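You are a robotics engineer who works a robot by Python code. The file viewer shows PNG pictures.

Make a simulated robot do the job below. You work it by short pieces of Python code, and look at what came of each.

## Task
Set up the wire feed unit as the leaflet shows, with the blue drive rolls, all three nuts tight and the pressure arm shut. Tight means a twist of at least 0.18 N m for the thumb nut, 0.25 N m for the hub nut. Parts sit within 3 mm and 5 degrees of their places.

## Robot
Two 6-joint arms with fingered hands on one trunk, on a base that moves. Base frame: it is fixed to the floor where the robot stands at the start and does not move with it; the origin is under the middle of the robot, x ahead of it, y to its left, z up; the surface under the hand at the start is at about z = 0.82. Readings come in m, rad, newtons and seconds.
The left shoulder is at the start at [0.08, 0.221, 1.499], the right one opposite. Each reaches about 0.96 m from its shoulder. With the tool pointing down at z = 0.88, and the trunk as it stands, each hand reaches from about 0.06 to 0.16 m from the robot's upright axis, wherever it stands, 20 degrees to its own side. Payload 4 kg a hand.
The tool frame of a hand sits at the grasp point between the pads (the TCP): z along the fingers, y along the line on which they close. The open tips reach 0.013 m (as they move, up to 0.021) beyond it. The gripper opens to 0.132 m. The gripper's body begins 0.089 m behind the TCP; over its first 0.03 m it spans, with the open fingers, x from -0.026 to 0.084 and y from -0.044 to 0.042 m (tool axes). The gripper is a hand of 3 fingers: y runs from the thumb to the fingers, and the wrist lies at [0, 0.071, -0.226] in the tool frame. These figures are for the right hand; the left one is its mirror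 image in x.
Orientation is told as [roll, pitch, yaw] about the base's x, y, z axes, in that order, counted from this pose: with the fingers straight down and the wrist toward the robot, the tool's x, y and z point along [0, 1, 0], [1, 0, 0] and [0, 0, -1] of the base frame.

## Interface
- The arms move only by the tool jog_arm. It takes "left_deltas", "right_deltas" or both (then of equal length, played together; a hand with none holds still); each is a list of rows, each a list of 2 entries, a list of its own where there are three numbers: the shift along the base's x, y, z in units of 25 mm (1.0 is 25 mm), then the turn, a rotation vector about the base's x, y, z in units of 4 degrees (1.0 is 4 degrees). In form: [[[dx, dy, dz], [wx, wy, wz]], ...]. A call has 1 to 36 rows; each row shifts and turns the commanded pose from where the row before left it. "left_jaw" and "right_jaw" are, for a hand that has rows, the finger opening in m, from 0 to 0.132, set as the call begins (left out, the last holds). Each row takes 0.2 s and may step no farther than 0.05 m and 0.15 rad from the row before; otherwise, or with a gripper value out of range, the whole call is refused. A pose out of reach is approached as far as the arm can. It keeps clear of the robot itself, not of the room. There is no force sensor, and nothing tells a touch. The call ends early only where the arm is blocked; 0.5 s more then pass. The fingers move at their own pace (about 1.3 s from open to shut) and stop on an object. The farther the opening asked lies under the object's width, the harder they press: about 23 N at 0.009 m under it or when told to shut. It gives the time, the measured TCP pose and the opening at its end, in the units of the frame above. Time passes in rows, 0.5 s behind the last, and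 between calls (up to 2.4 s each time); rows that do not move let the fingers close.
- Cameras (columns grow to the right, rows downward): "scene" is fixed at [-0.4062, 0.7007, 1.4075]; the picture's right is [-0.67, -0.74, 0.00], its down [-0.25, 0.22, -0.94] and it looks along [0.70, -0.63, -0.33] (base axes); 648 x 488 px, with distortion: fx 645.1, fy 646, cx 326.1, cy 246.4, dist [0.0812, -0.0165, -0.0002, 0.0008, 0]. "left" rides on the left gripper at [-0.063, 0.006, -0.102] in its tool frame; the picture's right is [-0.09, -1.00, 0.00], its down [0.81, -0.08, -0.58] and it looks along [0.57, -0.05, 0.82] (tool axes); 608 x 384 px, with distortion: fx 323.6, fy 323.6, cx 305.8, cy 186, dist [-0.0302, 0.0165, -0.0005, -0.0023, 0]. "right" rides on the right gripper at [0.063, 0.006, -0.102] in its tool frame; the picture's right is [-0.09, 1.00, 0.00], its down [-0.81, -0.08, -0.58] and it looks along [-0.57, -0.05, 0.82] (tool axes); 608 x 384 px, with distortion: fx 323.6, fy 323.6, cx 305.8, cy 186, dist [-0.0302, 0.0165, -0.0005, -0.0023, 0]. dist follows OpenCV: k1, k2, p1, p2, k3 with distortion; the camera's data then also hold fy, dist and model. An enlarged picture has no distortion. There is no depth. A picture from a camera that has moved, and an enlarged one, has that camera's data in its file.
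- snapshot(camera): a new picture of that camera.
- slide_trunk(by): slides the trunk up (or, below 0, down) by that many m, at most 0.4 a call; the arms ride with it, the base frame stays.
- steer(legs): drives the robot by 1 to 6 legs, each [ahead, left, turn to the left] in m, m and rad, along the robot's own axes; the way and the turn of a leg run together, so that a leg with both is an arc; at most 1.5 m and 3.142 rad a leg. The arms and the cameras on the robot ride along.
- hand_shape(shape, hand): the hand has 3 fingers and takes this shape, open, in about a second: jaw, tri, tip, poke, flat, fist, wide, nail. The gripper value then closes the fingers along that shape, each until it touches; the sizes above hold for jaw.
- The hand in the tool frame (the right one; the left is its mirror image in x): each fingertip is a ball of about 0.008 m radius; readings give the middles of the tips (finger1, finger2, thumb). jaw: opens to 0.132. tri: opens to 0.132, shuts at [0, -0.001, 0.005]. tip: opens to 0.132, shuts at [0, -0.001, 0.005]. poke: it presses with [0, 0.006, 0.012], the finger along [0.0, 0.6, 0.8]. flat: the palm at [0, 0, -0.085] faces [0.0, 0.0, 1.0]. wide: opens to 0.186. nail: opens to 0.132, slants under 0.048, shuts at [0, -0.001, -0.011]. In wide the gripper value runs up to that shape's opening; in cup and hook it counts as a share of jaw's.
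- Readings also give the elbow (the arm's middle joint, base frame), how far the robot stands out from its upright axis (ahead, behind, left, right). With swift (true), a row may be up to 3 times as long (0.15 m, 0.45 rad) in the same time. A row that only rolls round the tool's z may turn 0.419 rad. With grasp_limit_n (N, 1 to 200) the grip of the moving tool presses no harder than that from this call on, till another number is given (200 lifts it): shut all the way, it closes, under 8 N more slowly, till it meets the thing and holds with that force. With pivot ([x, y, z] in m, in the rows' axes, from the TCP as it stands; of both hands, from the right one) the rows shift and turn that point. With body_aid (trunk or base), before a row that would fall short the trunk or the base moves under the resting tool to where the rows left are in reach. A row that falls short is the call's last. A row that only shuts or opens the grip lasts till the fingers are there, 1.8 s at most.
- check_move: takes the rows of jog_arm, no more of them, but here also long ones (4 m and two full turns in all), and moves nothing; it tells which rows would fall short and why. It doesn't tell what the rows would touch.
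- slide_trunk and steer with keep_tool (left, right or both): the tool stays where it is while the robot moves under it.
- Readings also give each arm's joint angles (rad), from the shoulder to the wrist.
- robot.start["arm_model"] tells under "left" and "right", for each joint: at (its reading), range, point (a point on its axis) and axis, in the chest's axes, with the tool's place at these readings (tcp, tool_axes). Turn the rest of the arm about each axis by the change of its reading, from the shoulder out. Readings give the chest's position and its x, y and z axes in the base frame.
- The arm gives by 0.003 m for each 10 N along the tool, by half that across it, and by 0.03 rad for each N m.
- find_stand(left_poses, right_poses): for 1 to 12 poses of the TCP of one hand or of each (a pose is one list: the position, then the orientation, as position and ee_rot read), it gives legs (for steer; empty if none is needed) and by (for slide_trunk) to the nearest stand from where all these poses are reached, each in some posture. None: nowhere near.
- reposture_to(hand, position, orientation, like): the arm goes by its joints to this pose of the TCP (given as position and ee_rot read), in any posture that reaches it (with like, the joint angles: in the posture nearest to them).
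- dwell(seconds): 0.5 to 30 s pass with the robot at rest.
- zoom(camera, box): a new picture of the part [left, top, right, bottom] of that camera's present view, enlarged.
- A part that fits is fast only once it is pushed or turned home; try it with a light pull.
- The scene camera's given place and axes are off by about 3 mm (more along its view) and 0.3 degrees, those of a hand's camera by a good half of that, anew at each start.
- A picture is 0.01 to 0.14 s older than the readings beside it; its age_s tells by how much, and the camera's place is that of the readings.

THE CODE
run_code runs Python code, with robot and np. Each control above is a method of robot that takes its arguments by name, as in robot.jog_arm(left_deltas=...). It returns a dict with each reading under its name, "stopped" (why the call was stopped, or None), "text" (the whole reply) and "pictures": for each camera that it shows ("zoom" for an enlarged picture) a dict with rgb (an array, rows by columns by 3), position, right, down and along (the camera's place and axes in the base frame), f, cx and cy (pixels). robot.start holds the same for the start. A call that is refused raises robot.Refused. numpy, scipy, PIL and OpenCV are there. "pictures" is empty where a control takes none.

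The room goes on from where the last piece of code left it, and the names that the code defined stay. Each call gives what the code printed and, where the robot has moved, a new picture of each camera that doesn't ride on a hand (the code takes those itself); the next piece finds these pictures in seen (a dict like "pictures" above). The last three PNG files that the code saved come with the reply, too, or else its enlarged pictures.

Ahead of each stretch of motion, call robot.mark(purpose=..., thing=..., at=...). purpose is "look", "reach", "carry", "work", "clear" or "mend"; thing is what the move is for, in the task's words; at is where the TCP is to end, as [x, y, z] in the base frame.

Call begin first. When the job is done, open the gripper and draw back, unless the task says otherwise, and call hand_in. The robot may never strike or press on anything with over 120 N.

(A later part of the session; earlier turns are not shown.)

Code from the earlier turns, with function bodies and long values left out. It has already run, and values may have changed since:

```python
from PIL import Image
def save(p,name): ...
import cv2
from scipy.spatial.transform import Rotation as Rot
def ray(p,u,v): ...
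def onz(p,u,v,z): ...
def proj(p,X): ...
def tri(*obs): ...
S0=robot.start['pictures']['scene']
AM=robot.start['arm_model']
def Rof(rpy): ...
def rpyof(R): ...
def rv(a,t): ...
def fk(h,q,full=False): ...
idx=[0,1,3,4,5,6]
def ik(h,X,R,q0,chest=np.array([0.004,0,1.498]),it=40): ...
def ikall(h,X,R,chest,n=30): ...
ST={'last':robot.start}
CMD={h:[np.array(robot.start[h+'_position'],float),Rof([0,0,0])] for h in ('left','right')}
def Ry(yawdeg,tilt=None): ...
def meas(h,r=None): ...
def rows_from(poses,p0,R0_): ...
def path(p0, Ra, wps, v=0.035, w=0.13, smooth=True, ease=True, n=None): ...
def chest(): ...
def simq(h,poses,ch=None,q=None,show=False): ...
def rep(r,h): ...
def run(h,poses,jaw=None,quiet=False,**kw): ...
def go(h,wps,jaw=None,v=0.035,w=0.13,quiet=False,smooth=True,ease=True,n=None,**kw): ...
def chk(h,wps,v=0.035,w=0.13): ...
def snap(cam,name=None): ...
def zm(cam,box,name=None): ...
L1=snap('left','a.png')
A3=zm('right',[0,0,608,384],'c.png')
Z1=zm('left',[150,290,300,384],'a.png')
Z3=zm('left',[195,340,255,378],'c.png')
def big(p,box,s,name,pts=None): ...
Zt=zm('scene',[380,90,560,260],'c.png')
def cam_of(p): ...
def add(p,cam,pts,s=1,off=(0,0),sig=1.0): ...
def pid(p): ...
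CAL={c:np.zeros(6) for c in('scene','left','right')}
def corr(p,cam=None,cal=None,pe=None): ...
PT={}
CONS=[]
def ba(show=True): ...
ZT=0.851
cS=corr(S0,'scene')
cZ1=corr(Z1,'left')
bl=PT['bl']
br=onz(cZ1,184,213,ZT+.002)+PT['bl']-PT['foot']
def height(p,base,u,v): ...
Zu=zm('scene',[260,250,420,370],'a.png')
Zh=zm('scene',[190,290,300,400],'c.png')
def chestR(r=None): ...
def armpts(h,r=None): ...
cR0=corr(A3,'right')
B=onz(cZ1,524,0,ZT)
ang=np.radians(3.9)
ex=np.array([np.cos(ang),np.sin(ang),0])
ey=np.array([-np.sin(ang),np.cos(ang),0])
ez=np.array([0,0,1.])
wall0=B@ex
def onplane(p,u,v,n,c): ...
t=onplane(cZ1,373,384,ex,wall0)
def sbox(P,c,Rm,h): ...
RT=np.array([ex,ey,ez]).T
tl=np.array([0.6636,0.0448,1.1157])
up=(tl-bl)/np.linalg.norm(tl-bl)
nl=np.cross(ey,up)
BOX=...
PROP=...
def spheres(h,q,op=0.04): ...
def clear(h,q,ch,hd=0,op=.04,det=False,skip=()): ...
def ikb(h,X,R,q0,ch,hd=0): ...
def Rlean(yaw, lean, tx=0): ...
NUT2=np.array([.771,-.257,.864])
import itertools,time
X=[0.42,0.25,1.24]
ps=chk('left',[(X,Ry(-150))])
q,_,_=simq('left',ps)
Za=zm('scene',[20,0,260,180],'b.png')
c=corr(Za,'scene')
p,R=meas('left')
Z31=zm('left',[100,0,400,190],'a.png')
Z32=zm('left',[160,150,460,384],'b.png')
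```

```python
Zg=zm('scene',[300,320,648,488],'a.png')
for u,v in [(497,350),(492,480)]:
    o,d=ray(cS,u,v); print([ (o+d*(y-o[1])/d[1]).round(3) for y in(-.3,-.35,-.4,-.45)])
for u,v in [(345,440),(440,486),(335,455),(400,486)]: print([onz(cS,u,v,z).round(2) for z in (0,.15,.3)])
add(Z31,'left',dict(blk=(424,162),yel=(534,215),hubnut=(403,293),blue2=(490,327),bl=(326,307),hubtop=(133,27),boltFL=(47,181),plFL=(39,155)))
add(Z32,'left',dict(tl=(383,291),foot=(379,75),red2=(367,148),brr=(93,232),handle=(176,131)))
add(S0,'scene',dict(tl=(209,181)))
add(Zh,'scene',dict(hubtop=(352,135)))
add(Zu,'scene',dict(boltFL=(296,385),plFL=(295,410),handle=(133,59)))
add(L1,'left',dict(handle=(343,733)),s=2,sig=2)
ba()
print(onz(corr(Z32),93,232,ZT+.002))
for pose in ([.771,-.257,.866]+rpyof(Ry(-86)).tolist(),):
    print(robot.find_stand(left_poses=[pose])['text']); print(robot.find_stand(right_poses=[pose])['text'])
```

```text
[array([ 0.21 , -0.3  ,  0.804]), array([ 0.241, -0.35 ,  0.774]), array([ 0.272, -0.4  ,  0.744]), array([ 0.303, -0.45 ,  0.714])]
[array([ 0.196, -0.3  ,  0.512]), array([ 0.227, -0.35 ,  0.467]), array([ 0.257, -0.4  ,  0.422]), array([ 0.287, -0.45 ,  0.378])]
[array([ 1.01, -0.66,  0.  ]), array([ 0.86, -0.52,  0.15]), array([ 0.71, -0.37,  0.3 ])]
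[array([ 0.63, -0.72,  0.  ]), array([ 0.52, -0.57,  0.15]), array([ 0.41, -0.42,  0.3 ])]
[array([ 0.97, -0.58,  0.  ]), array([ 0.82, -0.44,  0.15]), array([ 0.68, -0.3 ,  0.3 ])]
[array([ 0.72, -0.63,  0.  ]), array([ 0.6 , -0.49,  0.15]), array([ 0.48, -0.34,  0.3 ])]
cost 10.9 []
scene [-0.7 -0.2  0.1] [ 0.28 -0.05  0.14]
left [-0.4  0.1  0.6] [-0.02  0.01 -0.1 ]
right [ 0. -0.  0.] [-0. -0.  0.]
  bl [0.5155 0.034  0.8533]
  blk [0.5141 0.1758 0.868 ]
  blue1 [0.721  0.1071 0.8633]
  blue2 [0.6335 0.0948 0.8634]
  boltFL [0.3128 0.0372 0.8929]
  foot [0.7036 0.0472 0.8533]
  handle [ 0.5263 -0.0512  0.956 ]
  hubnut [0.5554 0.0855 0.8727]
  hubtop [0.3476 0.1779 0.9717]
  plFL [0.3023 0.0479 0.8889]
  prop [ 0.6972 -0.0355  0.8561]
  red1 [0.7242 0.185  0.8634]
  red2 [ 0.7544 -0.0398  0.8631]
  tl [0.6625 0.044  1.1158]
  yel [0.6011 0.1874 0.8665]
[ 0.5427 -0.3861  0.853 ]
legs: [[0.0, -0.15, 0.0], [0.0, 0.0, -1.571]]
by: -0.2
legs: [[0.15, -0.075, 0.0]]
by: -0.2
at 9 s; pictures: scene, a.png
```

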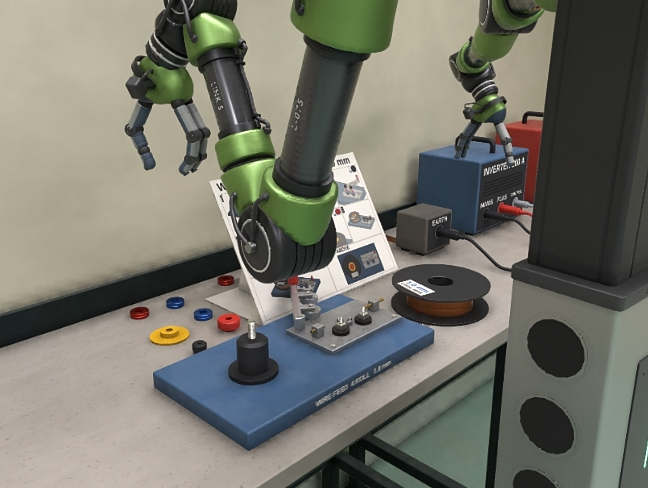

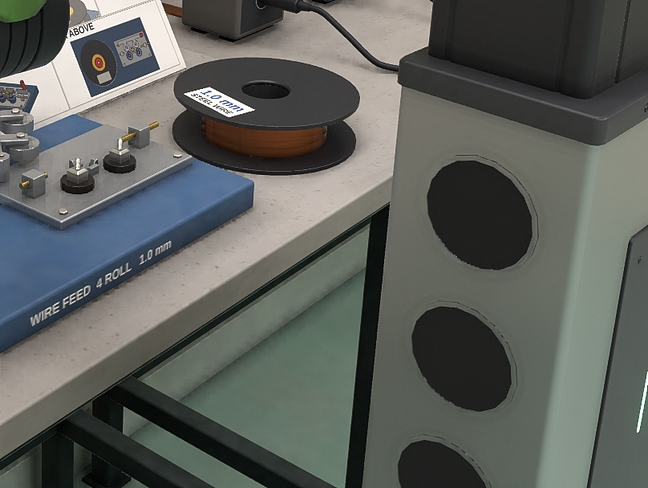

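```python
c=corr(Zg,'scene'); e1=onz(c,0,424,ZT); e2=onz(c,393,177,ZT); print(e1,e2,e1@ex,e2@ex)
print('column',[onplane(c,u,v,np.array([0,1,0.]),y).round(3) for (u,v) in[(400,65),(604,122)] for y in(.08,.1,.12)])
edge0=(e1@ex+e2@ex)/2
PROP=np.array([ [0.7163,-0.2877,0.853]+t*(np.array([0.690,-0.289,1.09])-[0.7163,-0.2877,0.853])+[-dx,0,0] for t in np.linspace(0,1,15) for dx in (0,.02,.04,.06) if dx<.17*(1-t)+.01])
def spheres(h,q,op=0.04):
    x,R,P,A=fk(h,q,True); s=1 if h=='right' else -1; S=[]
    T=lambda v:x+R@np.array(v)
    for t in (.3,.5,.7,.85): S.append((P[1]+(P[3]-P[1])*t,.05,'upper'))
    for t in (-.03,.03): S.append((P[3]+A[3]*t,.058,'elbow'))
    S.append(((P[3]+P[4])/2,.048,'fore')); S.append((P[4],.045,'fore'))
    for t in (.2,.35,.5,.62): S.append((P[4]+(P[5]-P[4])*t,.035,'fore'))
    S.append((P[4]+(P[5]-P[4])*.8,.043,'collar'))
    for t in (-.02,.02): S.append((P[5]+A[5]*t,.042,'wrist'))
    S.append((P[5]*.35+P[6]*.65,.04,'link6')); S.append((P[6]-A[6]*.03,.034,'flange'))
    S+= [(T([0,-.012,-.115]),.031,'palm'),(T([0,.012,-.115]),.031,'palm'),(T([s*.069,.006,-.11]),.018,'cam')]
    k=.0465+.2*op
    for xx,sg in ((.012,1),(-.012,1),(0,-1)):
        S+=[(T([xx,sg*(op/2+.008),.005]),.008,'tip'),(T([xx,sg*(op*.4+.025),-.013]),.010,'f2'),(T([xx,sg*k,-.045]),.012,'knuckle'),(T([xx,sg*(k+.031)/2,-.067]),.011,'f1')]
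    return S
def clear(h,q,ch,hd=0,op=.04,det=False,skip=()):
    S=spheres(h,q,op); C=rv([0,0,1],hd); P=np.array([s[0] for s in S])@C.T+ch; r=np.array([s[1] for s in S]); out=[]
    tipf=np.array([s[2] in('tip','f2','knuckle') for s in S])
    for n,b in BOX.items():
        if n in skip: continue
        d=sbox(P,*b)-r
        d=d+tipf*(0.04 if n=='table' else 0.006)
        i=d.argmin(); out.append((round(float(d[i]),4),n,S[i][2]))
    d=np.linalg.norm(P[:,None]-PROP[None],axis=2).min(1)-r-.003; i=d.argmin(); out.append((round(float(d[i]),4),'prop',S[i][2]))
    out.sort(); return out[:4] if det else out[0][0]
BOX['wall']=(ex*(wall0+.1175)+ez*1.5,RT,np.array([.1,3,2]))
BOX['earth']=(np.array([.655,-.62,ZT+.05]),RT,np.array([.055,.058,.052]))
c=corr(Zt,'scene'); cr=corr(A3,'right')
print('earth FR top',tri((c,274,341),(cr,418,30)),tri((c,270,443),(cr,390,25)), 'invFL',tri((c,344,412),(cr,392,135)))
from scipy.optimize import differential_evolution
def wrapq(h,q):
    rg=np.array(AM[h]['range']); best=None
    for fl in (0,1):
        a=q.copy()
        if fl: a[4]+=np.pi;a[5]*=-1;a[6]+=np.pi
        a=(a+np.pi)%(2*np.pi)-np.pi; m=min(min(a[i]-rg[i,0],rg[i,1]-a[i]) for i in idx)
        if best is None or m>best[1]: best=(a,m)
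    return best
def ika(h,X,R,ch,hd=0):
    # closed-form start then polish
    C=rv([0,0,1],hd); W=C.T@(np.array(X)+R@[0,.071,-.226]-ch)-np.array(AM[h]['point'][1]); s=1 if h=='left' else -1
    az=np.arctan2(W[1],W[0]); r=np.hypot(W[0],W[1]); D=np.hypot(r,W[2]); a,b=.3768,.3442
    over=max(0,D-(a+b-1e-4)); D=min(D,a+b-1e-4)
    el=np.arccos((D*D-a*a-b*b)/(2*a*b)); q1=np.arctan2(r,-W[2])-np.arccos((a*a+D*D-b*b)/(2*a*D))-0.103
    q=np.array([s*az,q1,0,el+0.21,0.,-1.,0.])
    x,r0,P,A=fk(h,q,True); a6=C.T@R@np.array([0,.639,-.769]); f=A[4]
    t=np.arccos(np.clip(a6@f,-1,1)); cur=A[6]-f*(A[6]@f); des=a6-f*(a6@f)
    q[4]=np.arctan2(np.cross(cur,des)@f,cur@des); q[5]=-t
    x,r0,P,A=fk(h,q,True); q[6]=Rot.from_matrix(C.T@R@r0.T).as_rotvec()@A[6]
    return q,over
q,o=ika('left',[.53,.27,1.02],Ry(-160),np.array([.004,0,1.498])); print(q,o,fk('left',q)[0]+[.004,0,1.498])
q,o=ika('right',[.53,-.27,1.02],Ry(130),np.array([.004,0,1.498])); print(q,o,fk('right',q)[0]+[.004,0,1.498],np.degrees(rpyof(fk('right',q)[1])))
```

```text
[0.1632 0.2365 0.851 ] [ 0.1973 -0.3142  0.851 ] 0.17891447275378802 0.1754949539656281
column [array([-0.034,  0.08 ,  1.141]), array([-0.046,  0.1  ,  1.15 ]), array([-0.058,  0.12 ,  1.158]), array([-0.159,  0.08 ,  1.144]), array([-0.167,  0.1  ,  1.152]), array([-0.175,  0.12 ,  1.161])]
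earth FR top (array([ 0.6121, -0.6689,  0.9333]), [0.002, 0.002]) (array([ 0.6165, -0.6806,  0.8286]), [0.0009, 0.0009]) invFL (array([ 0.6238, -0.8046,  0.8305]), [0.0037, 0.0037])
[ 0.0647  0.0631  0.      1.9684 -0.1845 -1.3651 -2.8825] 0 [0.529  0.2696 1.02  ]
[-0.0128  0.1144  0.      1.9057  2.6237 -1.5981 -0.0028] 0 [ 0.4757 -0.1067  1.4557] [153.3638   8.1685 -17.501 ]
at 9 s; pictures: none, as the robot has not moved
```

```python
BOX['earth']=(np.array([.655,-.617,.875]),RT,np.array([.052,.06,.058]))
BOX['inv']=(np.array([.76,-.90,.92]),RT,np.array([.15,.112,.105])); BOX['invh']=(np.array([.76,-.9,1.04]),RT,np.array([.09,.02,.04]))
BOX['table']=(ex*(edge0+.34)+ez*(ZT-.05),RT,np.array([.34,3,.05]))
def ika(h,X,R,ch,hd=0):
    C=rv([0,0,1],hd); W=C.T@(np.array(X)+R@[0,.071,-.226]-ch)-np.array(AM[h]['point'][1]); s=1 if h=='left' else -1
    az=np.arctan2(W[1],W[0]); r=np.hypot(W[0],W[1]); D=np.hypot(r,W[2]); a,b=.3768,.3442
    over=max(0,D-(a+b-1e-4)); D=min(D,a+b-1e-4)
    el=np.arccos((D*D-a*a-b*b)/(2*a*b)); q1=np.arctan2(r,-W[2])-np.arccos((a*a+D*D-b*b)/(2*a*D))-0.103
    q=np.array([s*az,q1,0,el+0.21,0.,-1.,0.])
    x,r0,P,A=fk(h,q,True); a6=s*C.T@R@np.array([0,.639,-.769]); f=A[4]
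    t=np.arccos(np.clip(a6@f,-1,1)); cur=A[6]-f*(A[6]@f); des=a6-f*(a6@f)
    q[4]=np.arctan2(np.cross(cur,des)@f,cur@des); q[5]=-t
    x,r0,P,A=fk(h,q,True); q[6]=Rot.from_matrix(C.T@R@r0.T).as_rotvec()@A[6]
    return q,over
LEGS=np.array([[.28,-.43],[.34,-.52]])
def basegap(x,y,hd,half=(.29,.26)):
    C=rv([0,0,1],hd)[:2,:2]; q=np.abs((LEGS-[x,y])@C)-half
    g=(np.linalg.norm(np.maximum(q,0),axis=1)+np.minimum(q.max(1),0)).min()-.03
    col=np.array([[-.03,.11],[-.03,-.11],[-.18,.11],[-.18,-.11]])@C.T+[x,y]
    return min(g,edge0-(col@ex[:2]).max()-.02)
def score(v,h,X,op,det=False):
    x,y,hd,cz,yaw,lean,tx=v; ch=np.array([x,y,cz]); R=Rlean(yaw,lean,tx)
    q,over=ika(h,X,R,ch,hd); qq,m=wrapq(h,q)
    cl=clear(h,q,ch,hd,op,det=True); bg=basegap(x,y,hd)
    if det: return cl,qq[idx].round(2),round(m,2),round(bg,3)
    return -min(cl[0][0],.03)+over*2+max(0,.1-m)*.1+max(0,.4-q[3])*.03+max(0,.02-bg)+.004*(np.hypot(x,y)+.3*abs(hd))+abs(lean)*3e-5+abs(tx)*1e-4
t0=time.time()
for h,yr in (('right',(-.12,.3)),('left',(-.12,.1)),('left',(-1.0,-.4))):
    s=differential_evolution(score,[(-.1,.2),yr,(-1.2,1.2),(1.2,1.586),(-180,180),(-35,35),(-10,10)],args=(h,NUT2,.03),popsize=12,maxiter=45,seed=1,polish=False,tol=0)
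    print(h,s.x.round(2),round(s.fun,4),score(s.x,h,NUT2,.03,True),time.time()-t0)
```

```text
right [ 0.06  0.02  0.91  1.58 74.72 -0.84 -9.26] -0.0008 ([(0.0031, 'leaf', 'fore'), (0.0036, 'wall', 'wrist'), (0.0106, 'splash', 'knuckle'), (0.0191, 'prop', 'cam')], array([ 1.23,  0.64,  0.4 , -0.61, -1.11, -1.33]), np.float64(0.36), np.float64(0.037)) 14.76952600479126
left [ 0.08 -0.07 -0.73  1.55 56.22  6.88 -3.24] 0.0048 ([(-0.0026, 'leaf', 'fore'), (-0.0014, 'wall', 'cam'), (0.0008, 'splash', 'knuckle'), (0.0134, 'prop', 'knuckle')], array([ 0.28,  0.69,  0.39,  0.71, -1.18,  1.07]), np.float64(0.35), np.float64(0.023)) 28.00361704826355
left [   0.13   -0.93   -0.82    1.23 -107.8     5.63    3.99] -0.0095 ([(0.0148, 'prop', 'cam'), (0.0151, 'wall', 'wrist'), (0.0152, 'leaf', 'collar'), (0.0152, 'splash', 'knuckle')], array([ 1.68,  0.85,  1.02, -0.38, -1.2 , -2.76]), np.float64(0.19), np.float64(0.024)) 41.65190935134888
at 9 s; pictures: none, as the robot has not moved
```

```python
t0=time.time()
for h,yr,yw,ln in (('right',(-.9,.1),(180,300),(-60,60)),('right',(-.9,.1),(280,400),(-60,60)),('left',(-1.1,-.3),(200,330),(-50,50))):
    s=differential_evolution(score,[(-.1,.22),yr,(-1.2,1.2),(1.15,1.586),yw,ln,(-12,12)],args=(h,NUT2,.03),popsize=12,maxiter=55,seed=2,polish=False,tol=0)
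    print(h,s.x.round(2),round(s.fun,4),score(s.x,h,NUT2,.03,True),time.time()-t0)
```

```text
right [  0.09  -0.77   0.91   1.21 299.74 -17.04   2.96] -0.0012 ([(0.0062, 'wall', 'cam'), (0.0072, 'prop', 'palm'), (0.0091, 'leaf', 'collar'), (0.014, 'splash', 'knuckle')], array([ 0.09,  0.92,  0.94,  0.63, -1.38,  1.81]), np.float64(0.63), np.float64(0.034)) 18.484036684036255
right [  0.06  -0.15   0.16   1.39 320.97 -41.14  11.59] -0.0021 ([(0.0053, 'prop', 'palm'), (0.0062, 'splash', 'knuckle'), (0.0069, 'leaf', 'fore'), (0.0237, 'wall', 'knuckle')], array([ 0.3 ,  0.72,  0.61,  1.01, -1.84,  0.35]), np.float64(0.17), np.float64(0.024)) 35.65260720252991
left [  0.09  -0.72  -0.81   1.39 295.71 -14.49  11.96] -0.0083 ([(0.0138, 'prop', 'palm'), (0.0138, 'splash', 'knuckle'), (0.0191, 'leaf', 'fore'), (0.0221, 'wall', 'wrist')], array([1.28, 0.41, 1.27, 2.24, 1.43, 1.64]), np.float64(0.58), np.float64(0.033)) 52.40780282020569
at 9 s; pictures: none, as the robot has not moved
```

```python
Zv=zm('scene',[322,300,382,345],'a.png')
c=corr(Zu,'scene'); ZP=0.889
for n,(u,v) in dict(plFL=(295,410),plBL=(107,325),plFR=(573,269),plBR=(388,201)).items(): print(n,onz(c,u,v,ZP))
for n,(b,t) in dict(s1=((327,333),(328,274)),s2=((417,289),(418,231)),piv=((160,318),(162,266))).items():
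    B=onz(c,*b,ZP); print(n,B,height(c,B,*t))
Zw=zm('left',[205,300,265,338],'b.png')
Zw2=zm('left',[222,335,262,360],'c.png')
```

```text
plFL [0.3023 0.0477 0.889 ]
plBL [0.4156 0.056  0.889 ]
plFR [ 0.3154 -0.1389  0.889 ]
plBR [ 0.4283 -0.1304  0.889 ]
s1 [ 0.3445 -0.0103  0.889 ] [ 0.3443 -0.0105  0.9174]
s2 [ 0.3491 -0.0707  0.889 ] [ 0.3491 -0.0707  0.9178]
piv [0.4052 0.0343 0.889 ] [0.4044 0.0333 0.9143]
at 9 s; pictures: a.png, b.png, c.png
```

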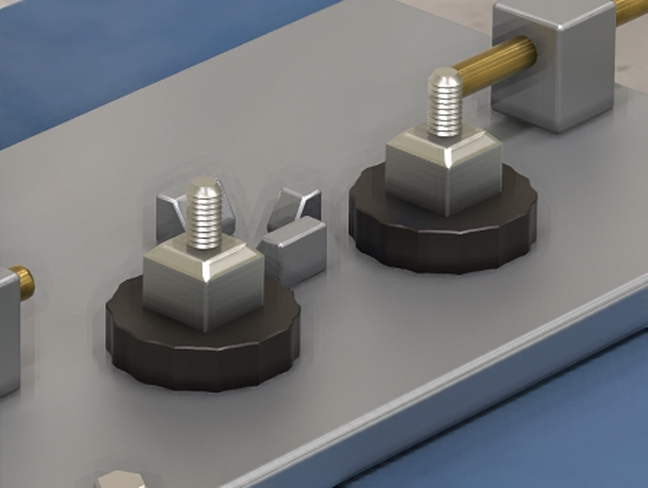

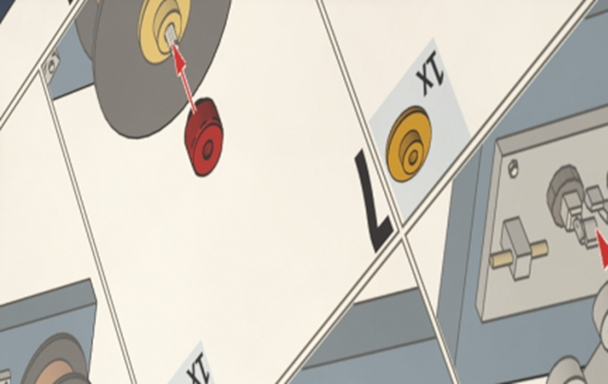

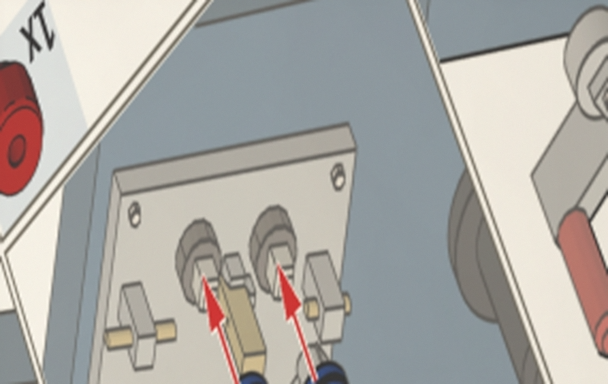

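```python
GUIDE=np.array([.788,-.386,.876])
for yaw,op in ((20,.024),(110,.032),(200,.024),(290,.032)):
    s=differential_evolution(score,[(-.1,.12),(-.3,0),(-.3,.3),(1.2,1.586),(yaw-3,yaw+3),(-55,55),(-4,4)],args=('right',GUIDE,op),popsize=8,maxiter=25,seed=2,polish=False,tol=0)
    print(yaw,s.x.round(2),round(s.fun,4),score(s.x,'right',GUIDE,op,True))
```

```text
20 [ 0.11 -0.05  0.28  1.51 19.45 30.93 -2.65] 0.0237 ([(-0.0217, 'wall', 'wrist'), (-0.0194, 'leaf', 'fore'), (-0.0078, 'splash', 'knuckle'), (0.0115, 'prop', 'fore')], array([ 0.31,  0.7 ,  0.45, -0.64, -1.68, -0.05]), np.float64(0.33), np.float64(0.058))
110 [  0.07  -0.12   0.19   1.57 112.94  53.26  -3.6 ] 0.0104 ([(-0.0077, 'leaf', 'wrist'), (0.018, 'table', 'cam'), (0.0213, 'splash', 'tip'), (0.0388, 'wall', 'tip')], array([ 0.36,  0.31,  0.72, -1.65, -0.18, -0.22]), np.float64(0.68), np.float64(0.051))
200 [ -0.01  -0.01  -0.05   1.24 202.87   4.62   3.25] 0.0009 ([(-0.0003, 'splash', 'f2'), (0.0001, 'wall', 'knuckle'), (0.0011, 'leaf', 'collar'), (0.0502, 'table', 'tip')], array([ 0.24,  1.05,  0.64,  0.55, -1.17,  2.4 ]), np.float64(0.6), np.float64(0.112))
290 [  0.    -0.01  -0.     1.27 287.06 -54.61  -0.01] -0.0144 ([(0.0161, 'splash', 'tip'), (0.0282, 'earth', 'wrist'), (0.0336, 'spool', 'fore'), (0.0336, 'wall', 'tip')], array([ 0.46,  0.73,  0.92,  1.11, -1.59,  0.5 ]), np.float64(0.42), np.float64(0.129))
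at 9 s; pictures: none, as the robot has not moved
```

```python
POCK=np.array([.362,-.04,.915])
for lean in (-15,-20,-25,-30,-35,-45):
    print('lean',lean)
    for cz in (1.3,1.36):
        print('  pick',cz,score([0,0,0,cz,290,lean,0],'right',GUIDE,.032,True),ika('right',GUIDE,Rlean(290,lean),np.array([0,0,cz]))[1])
    for yaw in (274,94):
        q,o=ika('right',POCK,Rlean(yaw,lean),np.array([0,0,1.586])); qq,m=wrapq('right',q); print('  place',yaw,qq[idx].round(2),round(m,2))
```

```text
lean -15
  pick 1.3 ([(0.0247, 'leaf', 'collar'), (0.0265, 'wall', 'cam'), (0.0314, 'prop', 'knuckle'), (0.0429, 'splash', 'f2')], array([ 0.35,  1.18,  0.24,  0.67, -1.72,  0.77]), np.float64(0.21), np.float64(0.14)) 0.03516706276712522
  pick 1.36 ([(0.015, 'leaf', 'link6'), (0.021, 'prop', 'knuckle'), (0.0416, 'wall', 'cam'), (0.0579, 'splash', 'f2')], array([ 0.35,  1.1 ,  0.24,  0.67, -1.66,  0.73]), np.float64(0.21), np.float64(0.14)) 0.053676978093429084
  place 274 [-0.43 -0.31  1.74  0.66 -1.04  1.6 ] 0.83
  place 94 [-0.64  0.15  1.27 -0.48 -1.98 -1.16] 0.03
lean -20
  pick 1.3 ([(0.0262, 'wall', 'cam'), (0.0333, 'splash', 'tip'), (0.0338, 'leaf', 'collar'), (0.0387, 'prop', 'knuckle')], array([ 0.37,  1.16,  0.24,  0.72, -1.68,  0.7 ]), np.float64(0.21), np.float64(0.14)) 0.023139216934181528
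  pick 1.36 ([(0.0222, 'leaf', 'link6'), (0.027, 'prop', 'knuckle'), (0.042, 'wall', 'cam'), (0.049, 'splash', 'tip')], array([ 0.37,  1.09,  0.24,  0.71, -1.62,  0.65]), np.float64(0.21), np.float64(0.14)) 0.04240720713243373
  place 274 [-0.45 -0.35  1.75  0.66 -0.93  1.55] 0.8
  place 94 [-0.62  0.2   1.19 -0.46 -2.   -1.21] 0.01
lean -25
  pick 1.3 ([(0.0238, 'splash', 'tip'), (0.0274, 'wall', 'cam'), (0.0425, 'leaf', 'collar'), (0.0459, 'prop', 'knuckle')], array([ 0.39,  1.15,  0.24,  0.76, -1.63,  0.63]), np.float64(0.21), np.float64(0.14)) 0.012342878284693493
  pick 1.36 ([(0.0293, 'leaf', 'link6'), (0.0327, 'prop', 'knuckle'), (0.0402, 'splash', 'tip'), (0.0439, 'wall', 'cam')], array([ 0.39,  1.07,  0.24,  0.76, -1.58,  0.58]), np.float64(0.21), np.float64(0.14)) 0.03248838016708744
  place 274 [-0.48 -0.39  1.76  0.67 -0.82  1.5 ] 0.76
  place 94 [-0.6   0.26  1.08 -0.44 -2.02 -1.25] -0.01
lean -30
  pick 1.3 ([(0.0157, 'splash', 'tip'), (0.0302, 'wall', 'cam'), (0.0479, 'table', 'tip'), (0.0508, 'leaf', 'collar')], array([ 0.4 ,  1.13,  0.24,  0.82, -1.6 ,  0.55]), np.float64(0.21), np.float64(0.14)) 0.002917016509565662
  pick 1.36 ([(0.033, 'splash', 'tip'), (0.0358, 'leaf', 'link6'), (0.0373, 'prop', 'knuckle'), (0.0474, 'wall', 'cam')], array([ 0.4 ,  1.05,  0.24,  0.82, -1.54,  0.5 ]), np.float64(0.21), np.float64(0.14)) 0.024051316824243885
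  place 274 [-0.52 -0.42  1.75  0.69 -0.7   1.44] 0.73
  place 94 [-0.58  0.32  0.96 -0.42 -2.02 -1.29] -0.01
lean -35
  pick 1.3 ([(0.0134, 'splash', 'tip'), (0.0309, 'wall', 'tip'), (0.0463, 'table', 'tip'), (0.0537, 'prop', 'knuckle')], array([ 0.42,  1.01,  0.45, -2.27,  1.63, -2.59]), np.float64(0.37), np.float64(0.14)) 0
  pick 1.36 ([(0.0273, 'splash', 'tip'), (0.0414, 'prop', 'knuckle'), (0.0418, 'leaf', 'link6'), (0.0448, 'wall', 'tip')], array([ 0.42,  1.03,  0.24,  0.87, -1.51,  0.41]), np.float64(0.21), np.float64(0.14)) 0.01721201167047315
  place 274 [-0.56 -0.45  1.73  0.72 -0.58  1.36] 0.71
  place 94 [-0.56  0.39  0.82  2.74  2.01  1.82] -0.0
lean -45
  pick 1.3 ([(0.014, 'splash', 'tip'), (0.0315, 'wall', 'tip'), (0.0451, 'table', 'tip'), (0.0523, 'prop', 'knuckle')], array([ 0.45,  0.88,  0.63,  0.99, -1.62,  0.47]), np.float64(0.38), np.float64(0.14)) 0
  pick 1.36 ([(0.0208, 'splash', 'tip'), (0.0383, 'wall', 'tip'), (0.0466, 'prop', 'knuckle'), (0.0491, 'table', 'tip')], array([ 0.45,  0.99,  0.24,  0.99, -1.47,  0.24]), np.float64(0.21), np.float64(0.14)) 0.008694180396345619
  place 274 [-0.64 -0.48  1.67  0.87 -0.33  1.14] 0.67
  place 94 [-0.54  0.67  0.24 -0.35 -1.86 -1.33] 0.15
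at 9 s; pictures: none, as the robot has not moved
```

```python
def jpath(h,q1,ch=None,hd=0,op=.132):
    q0=np.array(ST['last'][h+'_joint angles']); ch=chest() if ch is None else ch
    for t in np.linspace(0,1,9):
        q=q0+(q1-q0)*t; print(round(t,2),(rv([0,0,1],hd)@fk(h,q)[0]+ch).round(3),clear(h,q,ch,hd,op,det=True)[:2])
for X,yaw,lean in (([.66,-.47,1.12],290,-30),([.66,-.47,1.12],270,-35),([.66,-.47,1.12],260,-35),([.66,-.47,1.08],280,-40)):
    print(X,yaw,lean,ikall('right',X,Rlean(yaw,lean),chest(),n=20))
```

```text
[0.66, -0.47, 1.12] 290 -30 []
[0.66, -0.47, 1.12] 270 -35 [array([ 0.6153,  0.5366,  0.    ,  1.4633, -2.2004,  1.8488, -2.0636]), array([ 0.6151,  0.5368,  0.    ,  1.4632,  0.9412, -1.8488,  1.0784])]
[0.66, -0.47, 1.12] 260 -35 [array([ 0.5902,  0.4798,  0.    ,  1.5578, -2.2566,  1.7292, -1.9209]), array([ 0.59  ,  0.48  ,  0.    ,  1.5578,  0.885 , -1.7292,  1.221 ])]
[0.66, -0.47, 1.08] 280 -40 [array([ 0.6516,  0.5379,  0.    ,  1.3054, -2.1568,  1.8688, -2.359 ]), array([ 0.6514,  0.5381,  0.    ,  1.3053,  0.9849, -1.8688,  0.7829])]
at 9 s; pictures: none, as the robot has not moved
```

```python
X=[.65,-.47,1.12]; R=Rlean(272,-35)
q=[a for a in ikall('right',X,R,chest(),n=20) if a[5]<0][0]; print(q)
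jpath('right',q)
for ch in ([.064,-.06,1.498],[.064,-.06,1.37]):
    print(ch,clear('right',q,np.array(ch),op=.132,det=True),clear('left',np.array(ST['last']['left_joint angles']),np.array(ch),op=.05,det=True))
    print(score([ch[0],ch[1],0,ch[2],290,-30,0],'right',GUIDE,.032,True),ika('right',GUIDE,Rlean(290,-30),np.array(ch))[1])
```

```text
[ 0.6296  0.5277  0.      1.4786  0.9556 -1.8889  1.0564]
0.0 [ 0.528 -0.684  1.089] [(0.1162, 'inv', 'tip'), (0.1489, 'earth', 'tip')]
0.12 [ 0.573 -0.68   1.073] [(0.1031, 'inv', 'tip'), (0.1452, 'earth', 'tip')]
0.25 [ 0.61  -0.67   1.065] [(0.0991, 'inv', 'tip'), (0.1164, 'earth', 'tip')]
0.38 [ 0.639 -0.655  1.063] [(0.0948, 'earth', 'tip'), (0.1036, 'inv', 'tip')]
0.5 [ 0.659 -0.633  1.067] [(0.095, 'earth', 'tip'), (0.1161, 'inv', 'tip')]
0.62 [ 0.67  -0.603  1.074] [(0.1065, 'earth', 'tip'), (0.1372, 'inv', 'tip')]
0.75 [ 0.672 -0.566  1.086] [(0.1094, 'leaf', 'f2'), (0.1368, 'earth', 'tip')]
0.88 [ 0.666 -0.521  1.101] [(0.0659, 'leaf', 'f2'), (0.1454, 'prop', 'f2')]
1.0 [ 0.65 -0.47  1.12] [(0.0358, 'leaf', 'tip'), (0.106, 'prop', 'tip')]
[0.064, -0.06, 1.498] [(0.0715, 'leaf', 'f2'), (0.1285, 'wall', 'tip'), (0.154, 'prop', 'f2'), (0.174, 'earth', 'tip')] [(0.1033, 'hub', 'elbow'), (0.1719, 'unit', 'elbow'), (0.1978, 'leaf', 'tip'), (0.2208, 'wall', 'knuckle')]
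([(0.0276, 'splash', 'tip'), (0.0403, 'leaf', 'link6'), (0.042, 'wall', 'cam'), (0.0426, 'prop', 'knuckle')], array([ 0.36,  0.84,  0.24,  0.85, -1.36,  0.37]), np.float64(0.21), np.float64(0.08)) 0.019442032160560507
[0.064, -0.06, 1.37] [(0.046, 'earth', 'tip'), (0.076, 'leaf', 'knuckle'), (0.0972, 'spool', 'elbow'), (0.1285, 'wall', 'tip')] [(-0.0056, 'hub', 'elbow'), (0.0439, 'unit', 'elbow'), (0.1089, 'table', 'elbow'), (0.1573, 'leaf', 'tip')]
([(0.0131, 'splash', 'tip'), (0.0276, 'wall', 'cam'), (0.0468, 'table', 'tip'), (0.0525, 'leaf', 'fore')], array([ 0.36,  0.67,  0.93,  0.84, -1.71,  0.75]), np.float64(0.3), np.float64(0.08)) 0
at 9 s; pictures: none, as the robot has not moved
```

```python
def sync(h,R=None):
    p,Rm=meas(h); CMD[h]=[p,Rm if R is None else R]
def run(h,poses,jaw=None,quiet=False,**kw):
    r=None
    for i in range(0,len(poses),36):
        ch=poses[i:i+36]
        a={h+'_deltas':rows_from(ch,*CMD[h])}
        if jaw is not None and i==0: a[h+'_jaw']=jaw
        if i==0 and 'body_aid' not in kw:
            t=robot.check_move(**{h+'_deltas':a[h+'_deltas']})['text']
            if 'every row is in reach' not in t: raise RuntimeError(t)
        r=robot.jog_arm(**a,**kw); ST['last']=r
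        CMD[h]=[ch[-1][0].copy(),ch[-1][1].copy()]
        if r['stopped'] or 'out of reach' in r['text']:
            print('STOPPED',r['text']); rep(r,h); sync(h); raise RuntimeError('stopped')
    if not quiet: rep(r,h)
    return r
X=[.66,-.49,1.11]; R=Rlean(272,-35)
q=[a for a in ikall('right',X,R,chest(),n=20) if a[5]<0][0]; print(q, clear('right',q,chest(),op=.132,det=True),clear('right',q,np.array([.064,-.03,1.4]),op=.132,det=True))
robot.mark(purpose='reach',thing='brass wire guide',at=[.72,-.52,1.01])
r=robot.reposture_to(hand='right',position=X,orientation=rpyof(R).tolist(),like=q.tolist()); ST['last']=r
CMD['right']=[np.array(X),R]; rep(r,'right'); print(r['stands out'])
R1=snap('right','a.png')
r=robot.steer(legs=[[.06,-.03,0]]); ST['last']=r; print(r['stopped'],r['robot x, y, heading'])
r=robot.slide_trunk(by=-.10); ST['last']=r; print(r['text'])
sync('left');sync('right')
R2=snap('right','b.png')
```

```text
[ 0.6478  0.5735  0.      1.3705  0.9436 -1.8662  0.9931] [(0.0408, 'leaf', 'tip'), (0.1203, 'prop', 'tip'), (0.164, 'earth', 'tip'), (0.1749, 'wall', 'tip')] [(0.0666, 'earth', 'tip'), (0.067, 'leaf', 'knuckle'), (0.1179, 'wall', 'tip'), (0.1376, 'spool', 'elbow')]
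t=12.2 right p=[ 0.6601 -0.4914  1.11  ] rpy=[ 34.95  -0.11 -88.06] open=0.1318 errmm=[ 0.1 -1.4  0. ] erot=[-0.12  0.05 -0.06] stop=None chest=[0.0045, -0.0011, 1.4988] q=[ 0.651  0.569  1.388  0.948 -1.869  0.997]
[0.686, 0.29, 0.313, 0.631]
None [0.0599, -0.0278, -0.001]
time_s: 16.0
left_position: [0.5283, 0.2018, 1.1071]
left_ee_rot: [0.001, 0.008, -2.651]
left_opening: 0.0498
left_shape: jaw
left_fingertips: [[-0.0123, 0.0333, 0.0051], [0.0114, 0.033, 0.0052], [0.0, -0.0338, 0.0039]]
left_joint angles: [-0.065, 0.258, 0.0, 2.416, -0.387, -2.014, -2.871]
left_elbow: [0.2728, 0.185, 1.0437]
right_position: [0.7185, -0.5217, 1.01]
right_ee_rot: [0.612, -0.003, -1.54]
right_opening: 0.1318
right_shape: jaw
right_fingertips: [[0.0126, 0.0737, 0.0047], [-0.0125, 0.074, 0.0048], [0.0003, -0.0753, 0.0042]]
right_joint angles: [0.651, 0.569, 0.0, 1.388, 0.948, -1.871, 0.998]
right_elbow: [0.3251, -0.3922, 1.1037]
trunk travel left (down, up): [-0.651, 0.189]
robot x, y, heading: [0.0601, -0.0279, -0.001]
stands out: [0.686, 0.29, 0.312, 0.631]
chest position: [0.064, -0.0316, 1.3982]
chest axes: [[1.0, -0.0018, -0.003], [0.0018, 1.0, 0.0011], [0.003, -0.0011, 1.0]]
at 16 s; pictures: scene, a.png, b.png
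```

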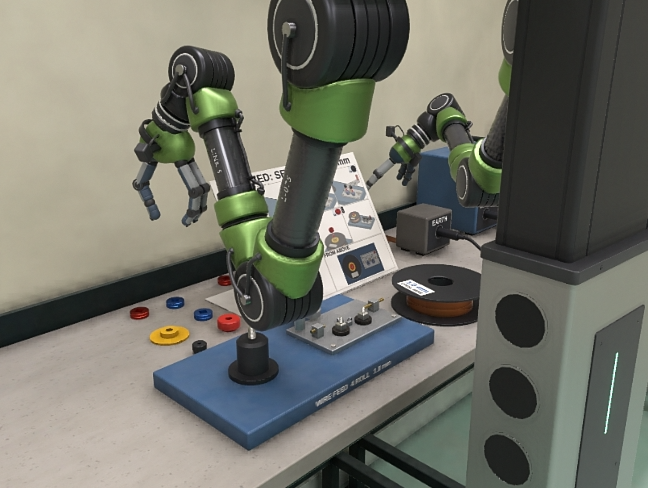

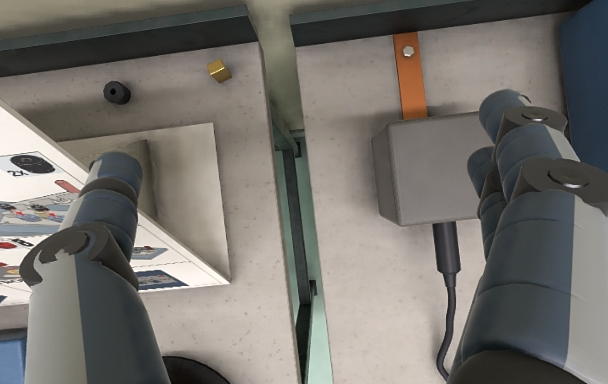

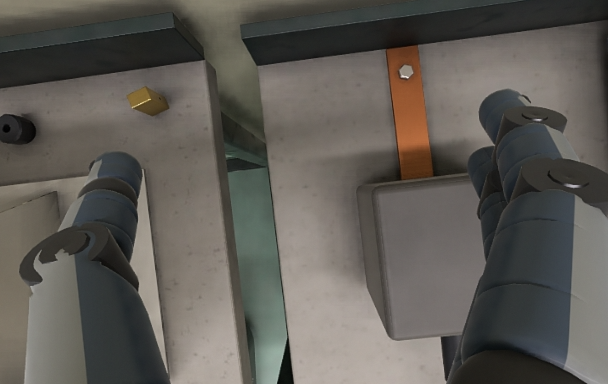

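```python
R2a=zm('right',[100,70,200,133],'a.png')
R2b=zm('right',[0,0,300,260],'b.png')
big(R1,(0,0,400,300),3,'c.png')
```

```text
at 16 s; pictures: a.png, b.png, c.png
```

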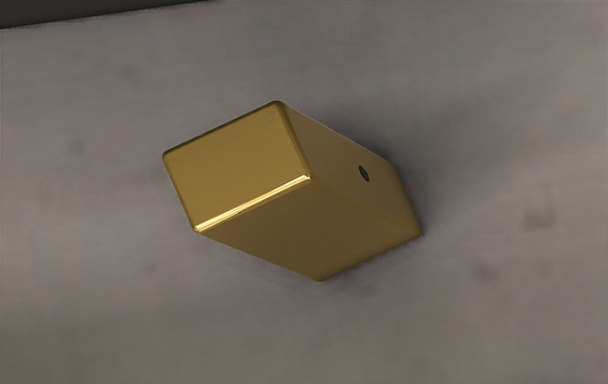

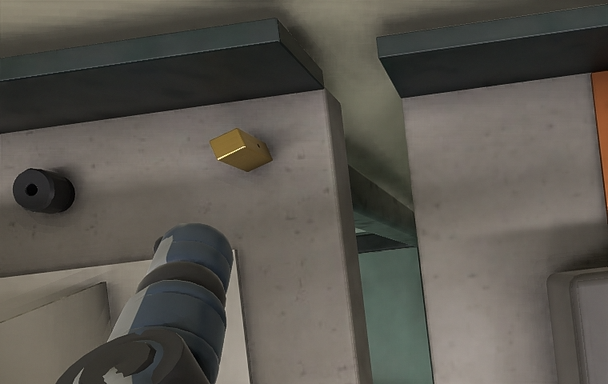

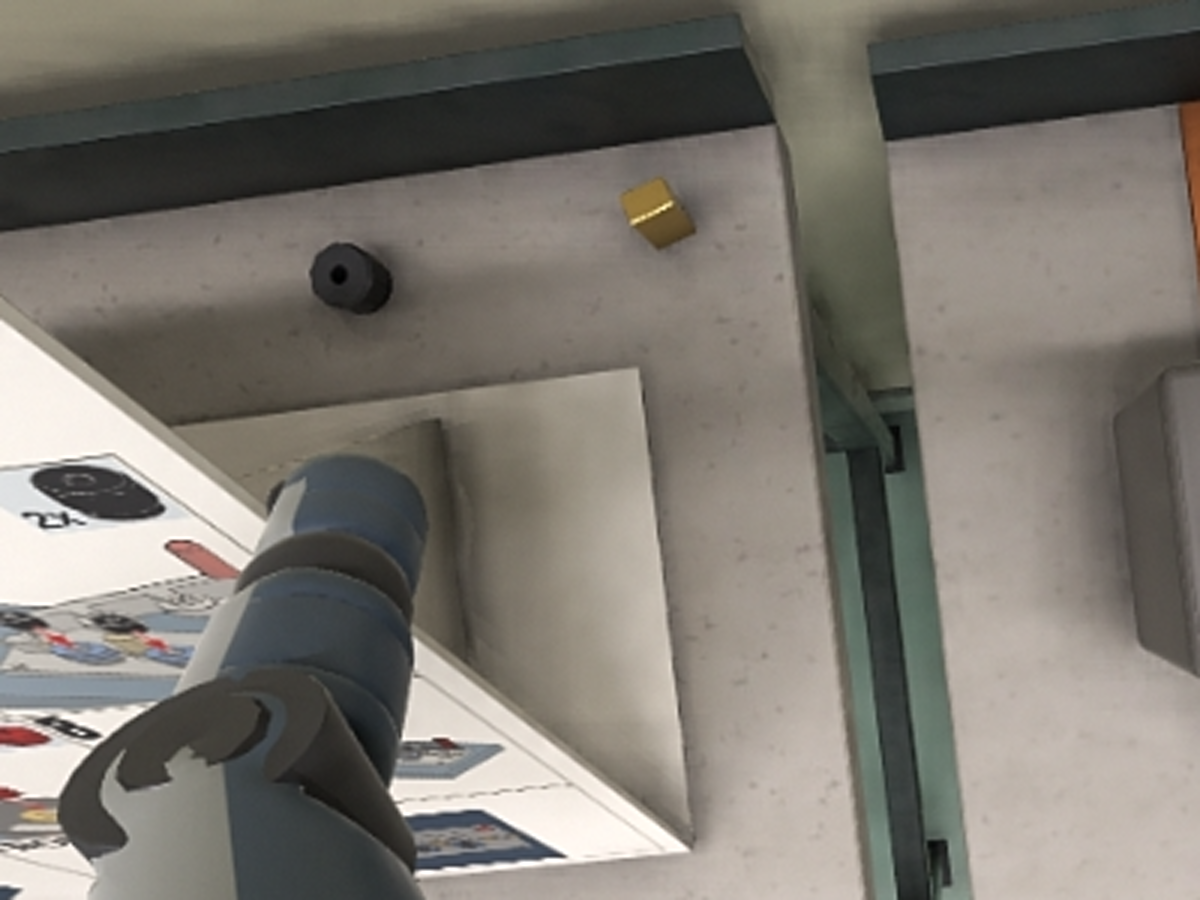

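```python
add(R1,'right',dict(nut2=(338,274),footR=(638,368),prop2=(440,419),brr=(690,851),spB=(775,123),spT=(744,46),spTb=(738,14),gA=(664,177),gB=(673,204),gC=(630,224),gD=(620,194),gBb=(696,232),gCb=(659,250)),s=3,sig=1.5)
add(R2a,'right',dict(gA=(281,99),gB=(312,176),gC=(195,232),gD=(161,154),gBb=(424,235),gCb=(319,282)),sig=2)
add(R2b,'right',dict(nut2=(31,190),footR=(236,249),prop2=(106,282),spB=(324,89),spT=(279,39),spTb=(275,18)),sig=1)
add(Z1,'left',dict(nut2=(352,129),footR=(184,213),prop2=(198,98),spB=(350,313)),sig=1.5)
add(Z3,'left',dict(gC=(218,279),gD=(288,280),gCb=(258,98),gA=(294,331),gB=(224,329)),sig=3)
ba()
A_,B_,C_,D_=[PT['g'+k] for k in 'ABCD']; print(np.linalg.norm(A_-D_),np.linalg.norm(B_-C_),np.linalg.norm(A_-B_),np.linalg.norm(C_-D_),(A_+B_+C_+D_)/4)
d=(A_-D_+B_-C_); print(np.degrees(np.arctan2(d[1],d[0])))
c=corr(R1); print('prop edge',[onplane(c,(u+.5)/3-.5,(v+.5)/3-.5,ey,PT['prop2']@ey) for u,v in[(380,438),(250,470)]])
c=corr(R2b); print('prop edge',[onplane(c,u,v,ey,PT['prop2']@ey) for u,v in[(50,304),(0,323)]])
print('wall foot',onz(corr(R1),(890+.5)/3,(405)/3,0.0)@ex-wall0,onz(corr(R1),(890+.5)/3,(390)/3,0.08)@ex-wall0, PT['spB']@ex-wall0,PT['spTb']@ex-wall0)
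```

```text
cost 20.8 []
scene [-0.6  0.1  0.3] [ 0.24 -0.05  0.15]
left [-0.3 -0.1  1.8] [ 0.02  0.04 -0.09]
right [-0.1  0.  -1.7] [-0.04  0.07  0.05]
  bl [0.5159 0.0336 0.8516]
  blk [0.5144 0.1756 0.8666]
  blue1 [0.7216 0.1069 0.8618]
  blue2 [0.634  0.0945 0.8619]
  boltFL [0.3131 0.037  0.8915]
  brr [ 0.5422 -0.3833  0.8536]
  foot [0.7041 0.0469 0.8518]
  footR [ 0.7337 -0.3715  0.8528]
  gA [ 0.7972 -0.3927  0.8815]
  gB [ 0.7866 -0.3965  0.882 ]
  gBb [ 0.7871 -0.3953  0.8484]
  gC [ 0.7803 -0.3802  0.8818]
  gCb [ 0.7804 -0.3803  0.8506]
  gD [ 0.7911 -0.3761  0.8815]
  handle [ 0.5267 -0.0516  0.9545]
  hubnut [0.5559 0.0853 0.8712]
  hubtop [0.3479 0.1777 0.9704]
  nut2 [ 0.7733 -0.2588  0.8671]
  plFL [0.3026 0.0477 0.8875]
  prop [ 0.6978 -0.0358  0.8544]
  prop2 [ 0.7176 -0.2889  0.852 ]
  red1 [0.7247 0.1849 0.8619]
  red2 [ 0.755  -0.0401  0.8616]
  spB [ 0.8277 -0.4293  0.85  ]
  spT [ 0.8275 -0.4304  0.9108]
  spTb [ 0.8379 -0.4289  0.9108]
  tl [0.6629 0.0436 1.1145]
  yel [0.6015 0.1872 0.865 ]
0.017673320167863944 0.0174376812121149 0.011273243786611008 0.011564625165968396 [ 0.7888 -0.3864  0.8817]
-69.41157278217294
prop edge [array([ 0.705 , -0.2897,  0.8941]), array([ 0.6877, -0.2909,  0.9601])]
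prop edge [array([ 0.7067, -0.2896,  0.89  ]), array([ 0.6993, -0.2901,  0.9162])]
wall foot 0.02259554103795347 0.027396271425037422 0.0018044981137180782 0.012002029154096094
at 16 s; pictures: none, as the robot has not moved
```

```python
ZT=0.850
PROP=np.array([ np.array([0.7176,-0.2889,0.852])+t*np.array([-.0577,-.004,.208])+[-dx,0,0] for t in np.linspace(0,1,21) for dx in (0,.02,.04,.06) if dx<.17*(1-t)+.01])
wall0=PT['spB']@ex-0.0005
BOX['splash']=(ex*(wall0+.02)+ez*(ZT+.03),RT,np.array([.02,3,.031])); BOX['wall']=(ex*(wall0+.122)+ez*1.5,RT,np.array([.1,3,2]))
robot.mark(purpose='reach',thing='brass wire guide',at=[.789,-.386,.874])
r=robot.hand_shape(shape='tip',hand='right'); ST['last']=r; print(r['right_fingertips'],r['right_opening'])
G=np.array([.7888,-.3864,.875]); RG=Rlean(290.6,-25)
print(score([*chest()[:2],0,chest()[2],290.6,-25,0],'right',G,.032,True),ika('right',G,RG,chest())[1])
pre=G+[-.01,-.02,.06]
ps=chk('right',[(pre,RG)])
q=np.array(ST['last']['right_joint angles'])
for P,Q in ps:
    q,e,m=ik('right',P,Q,q,chest()); print(P,clear('right',q,chest(),op=.1,det=True)[:2],round(m,2))
R3=snap('right','a.png')
```

```text
[[0.0126, 0.0737, 0.0047], [-0.0125, 0.074, 0.0048], [0.0003, -0.0753, 0.0042]] 0.1318
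([(0.0134, 'splash', 'tip'), (0.0217, 'wall', 'cam'), (0.0456, 'leaf', 'fore'), (0.0466, 'table', 'tip')], array([ 0.38,  0.82,  0.59,  0.76, -1.65,  0.64]), np.float64(0.36), np.float64(0.108)) 0
6 (array([ 0.4145,  0.7612,  0.    ,  0.873 ,  0.7896, -1.8376,  0.7748]), np.float64(0.136), np.float64(0.0))
every row is in reach
right fingertips at the last pose, as now bent (base frame): [[0.817, -0.471, 0.936], [0.796, -0.478, 0.925], [0.754, -0.335, 0.931]]
[ 0.7251 -0.509   1.0018] [(0.059, 'earth', 'tip'), (0.0688, 'leaf', 'knuckle')] 0.14
[ 0.7372 -0.486   0.9868] [(0.0544, 'earth', 'tip'), (0.0609, 'leaf', 'f1')] 0.14
[ 0.7493 -0.4629  0.9718] [(0.0542, 'leaf', 'palm'), (0.0621, 'earth', 'f2')] 0.14
[ 0.7613 -0.4398  0.9568] [(0.0421, 'leaf', 'palm'), (0.0602, 'wall', 'cam')] 0.14
[ 0.7734 -0.4168  0.9418] [(0.0385, 'splash', 'tip'), (0.0399, 'leaf', 'palm')] 0.16
[ 0.7788 -0.4064  0.935 ] [(0.0282, 'splash', 'tip'), (0.0337, 'wall', 'cam')] 0.17
at 17 s; pictures: scene, a.png
```

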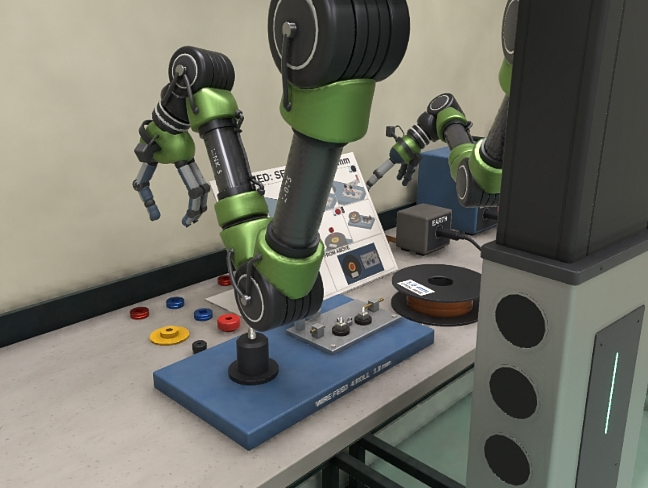

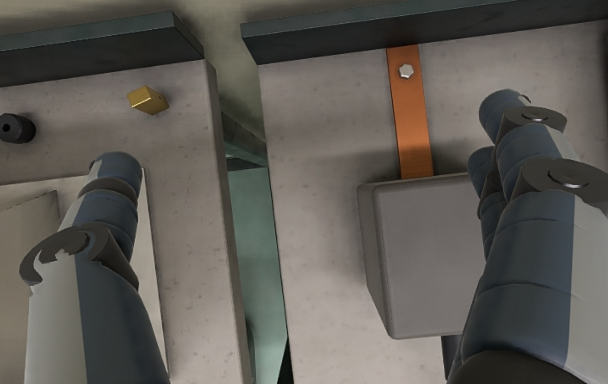

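```python
run('right',ps,jaw=0.034)
print(ST['last']['right_fingertips'])
R4=snap('right','a.png')
R4a=zm('right',[180,60,460,237],'b.png')
```

```text
t=18.6 right p=[ 0.7786 -0.4063  0.934 ] rpy=[ 25.04   0.23 -69.5 ] open=0.039 errmm=[-0.2  0.1 -1. ] erot=[ 0.23  0.04 -0.1 ] stop=None chest=[0.0626, -0.0313, 1.3986] q=[ 0.417  0.745  0.915  0.798 -1.854  0.789]
[[0.0118, 0.0272, 0.0046], [-0.0122, 0.0268, 0.0046], [0.0004, -0.0271, 0.0049]]
at 19 s; pictures: scene, a.png, b.png
```

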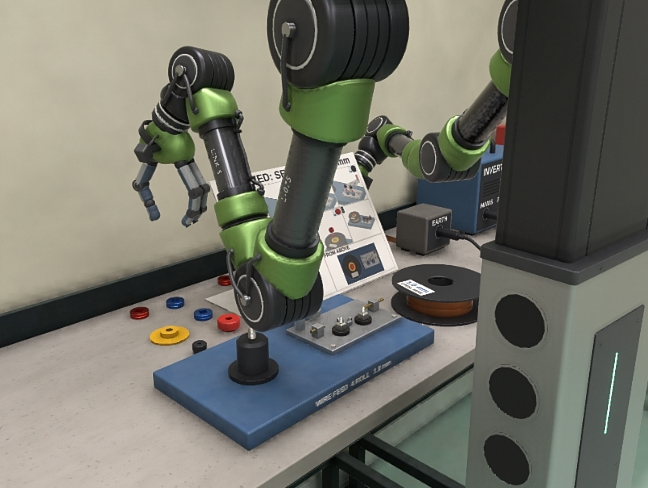

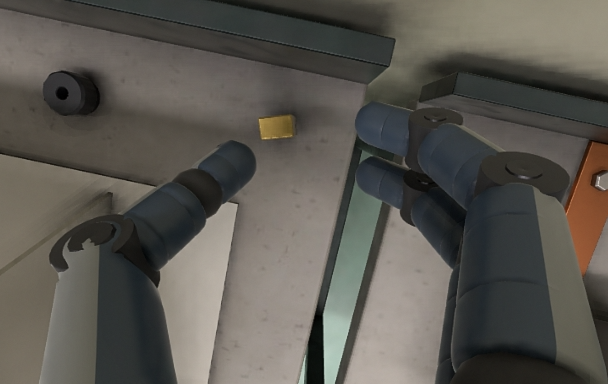

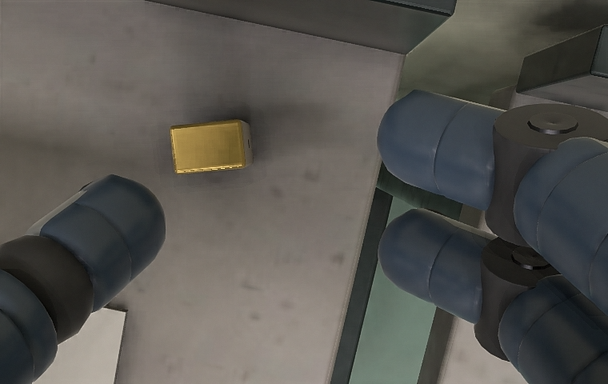

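```python
add(R4a,'right',dict(gD=(170,126),gA=(242.5,120),gB=(247,168),gC=(174,174),spB=(407,53),footR=(127,311)),sig=1.2)
add(R4,'right',dict(nut2=(62.5,93),prop2=(114,192),spT=(390,67),spTb=(394,37)),sig=.7)
CONS.append(lambda P:[(P[a][2]-P['gA'][2])/.0002 for a in('gB','gC','gD')]+[(P['footR'][2]-P['foot'][2])/.0005])
ba(False); print({k:(v*[1e3,1e3,1e3,57.3,57.3,57.3]).round(2) for k,v in CAL.items()})
A_,B_,C_,D_=[PT['g'+k] for k in 'ABCD']; print(np.linalg.norm(A_-D_),np.linalg.norm(B_-C_),np.linalg.norm(A_-B_),np.linalg.norm(C_-D_),(A_+B_+C_+D_)/4)
d=(A_-D_+B_-C_); print(np.degrees(np.arctan2(d[1],d[0])),PT['nut2'],PT['spB'],PT['footR'],PT['prop2'],PT['spT'])
def tipsw(h,r=None):
    r=r or ST['last']; p,R=meas(h,r); return np.array([p+R@t for t in np.array(r[h+'_fingertips'])])
def circ(p,C,r,n=None,k=40):
    C=np.array(C,float)
    n=(C-p['position']) if n is None else np.array(n,float); n=n/np.linalg.norm(n)
    a=np.cross(n,[.3,.5,.8]);a/=np.linalg.norm(a);b=np.cross(n,a); t=np.linspace(0,2*np.pi,k)
    return proj(p,C+r*(np.outer(np.cos(t),a)+np.outer(np.sin(t),b)))
def draw(p,curves,name,s=2,col=(255,0,255)):
    im=cv2.resize(p['rgb'],None,fx=s,fy=s,interpolation=cv2.INTER_CUBIC).copy()
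    for c in curves:
        c=((np.array(c)+.5)*s-.5)
        if len(c)==1: cv2.drawMarker(im,tuple(int(round(x)) for x in c[0]),col,cv2.MARKER_CROSS,11,1)
        else: cv2.polylines(im,[np.round(c*16).astype(np.int32)],False,col,1,cv2.LINE_AA,4)
    Image.fromarray(im).save(name)
r=robot.dwell(seconds=.5) if False else ST['last']
c=corr(R4a); draw(R4a,[circ(c,t,.008) for t in tipsw('right')],'a.png')
```

```text
{'scene': array([-0.68,  0.15,  0.26,  0.25, -0.06,  0.18]), 'left': array([-0.55, -0.27,  1.06,  0.03,  0.06, -0.07]), 'right': array([ 0.49,  0.37, -1.86, -0.05,  0.01, -0.01])}
0.017793727621639742 0.017758412007531886 0.01132348072506117 0.011564973991996476 [ 0.7883 -0.3862  0.8817]
-69.46055945901294 [ 0.7728 -0.2585  0.8671] [ 0.8275 -0.4294  0.8499] [ 0.7333 -0.3712  0.8526] [ 0.7171 -0.2889  0.8518] [ 0.827  -0.4301  0.9104]
at 19 s; pictures: a.png
```

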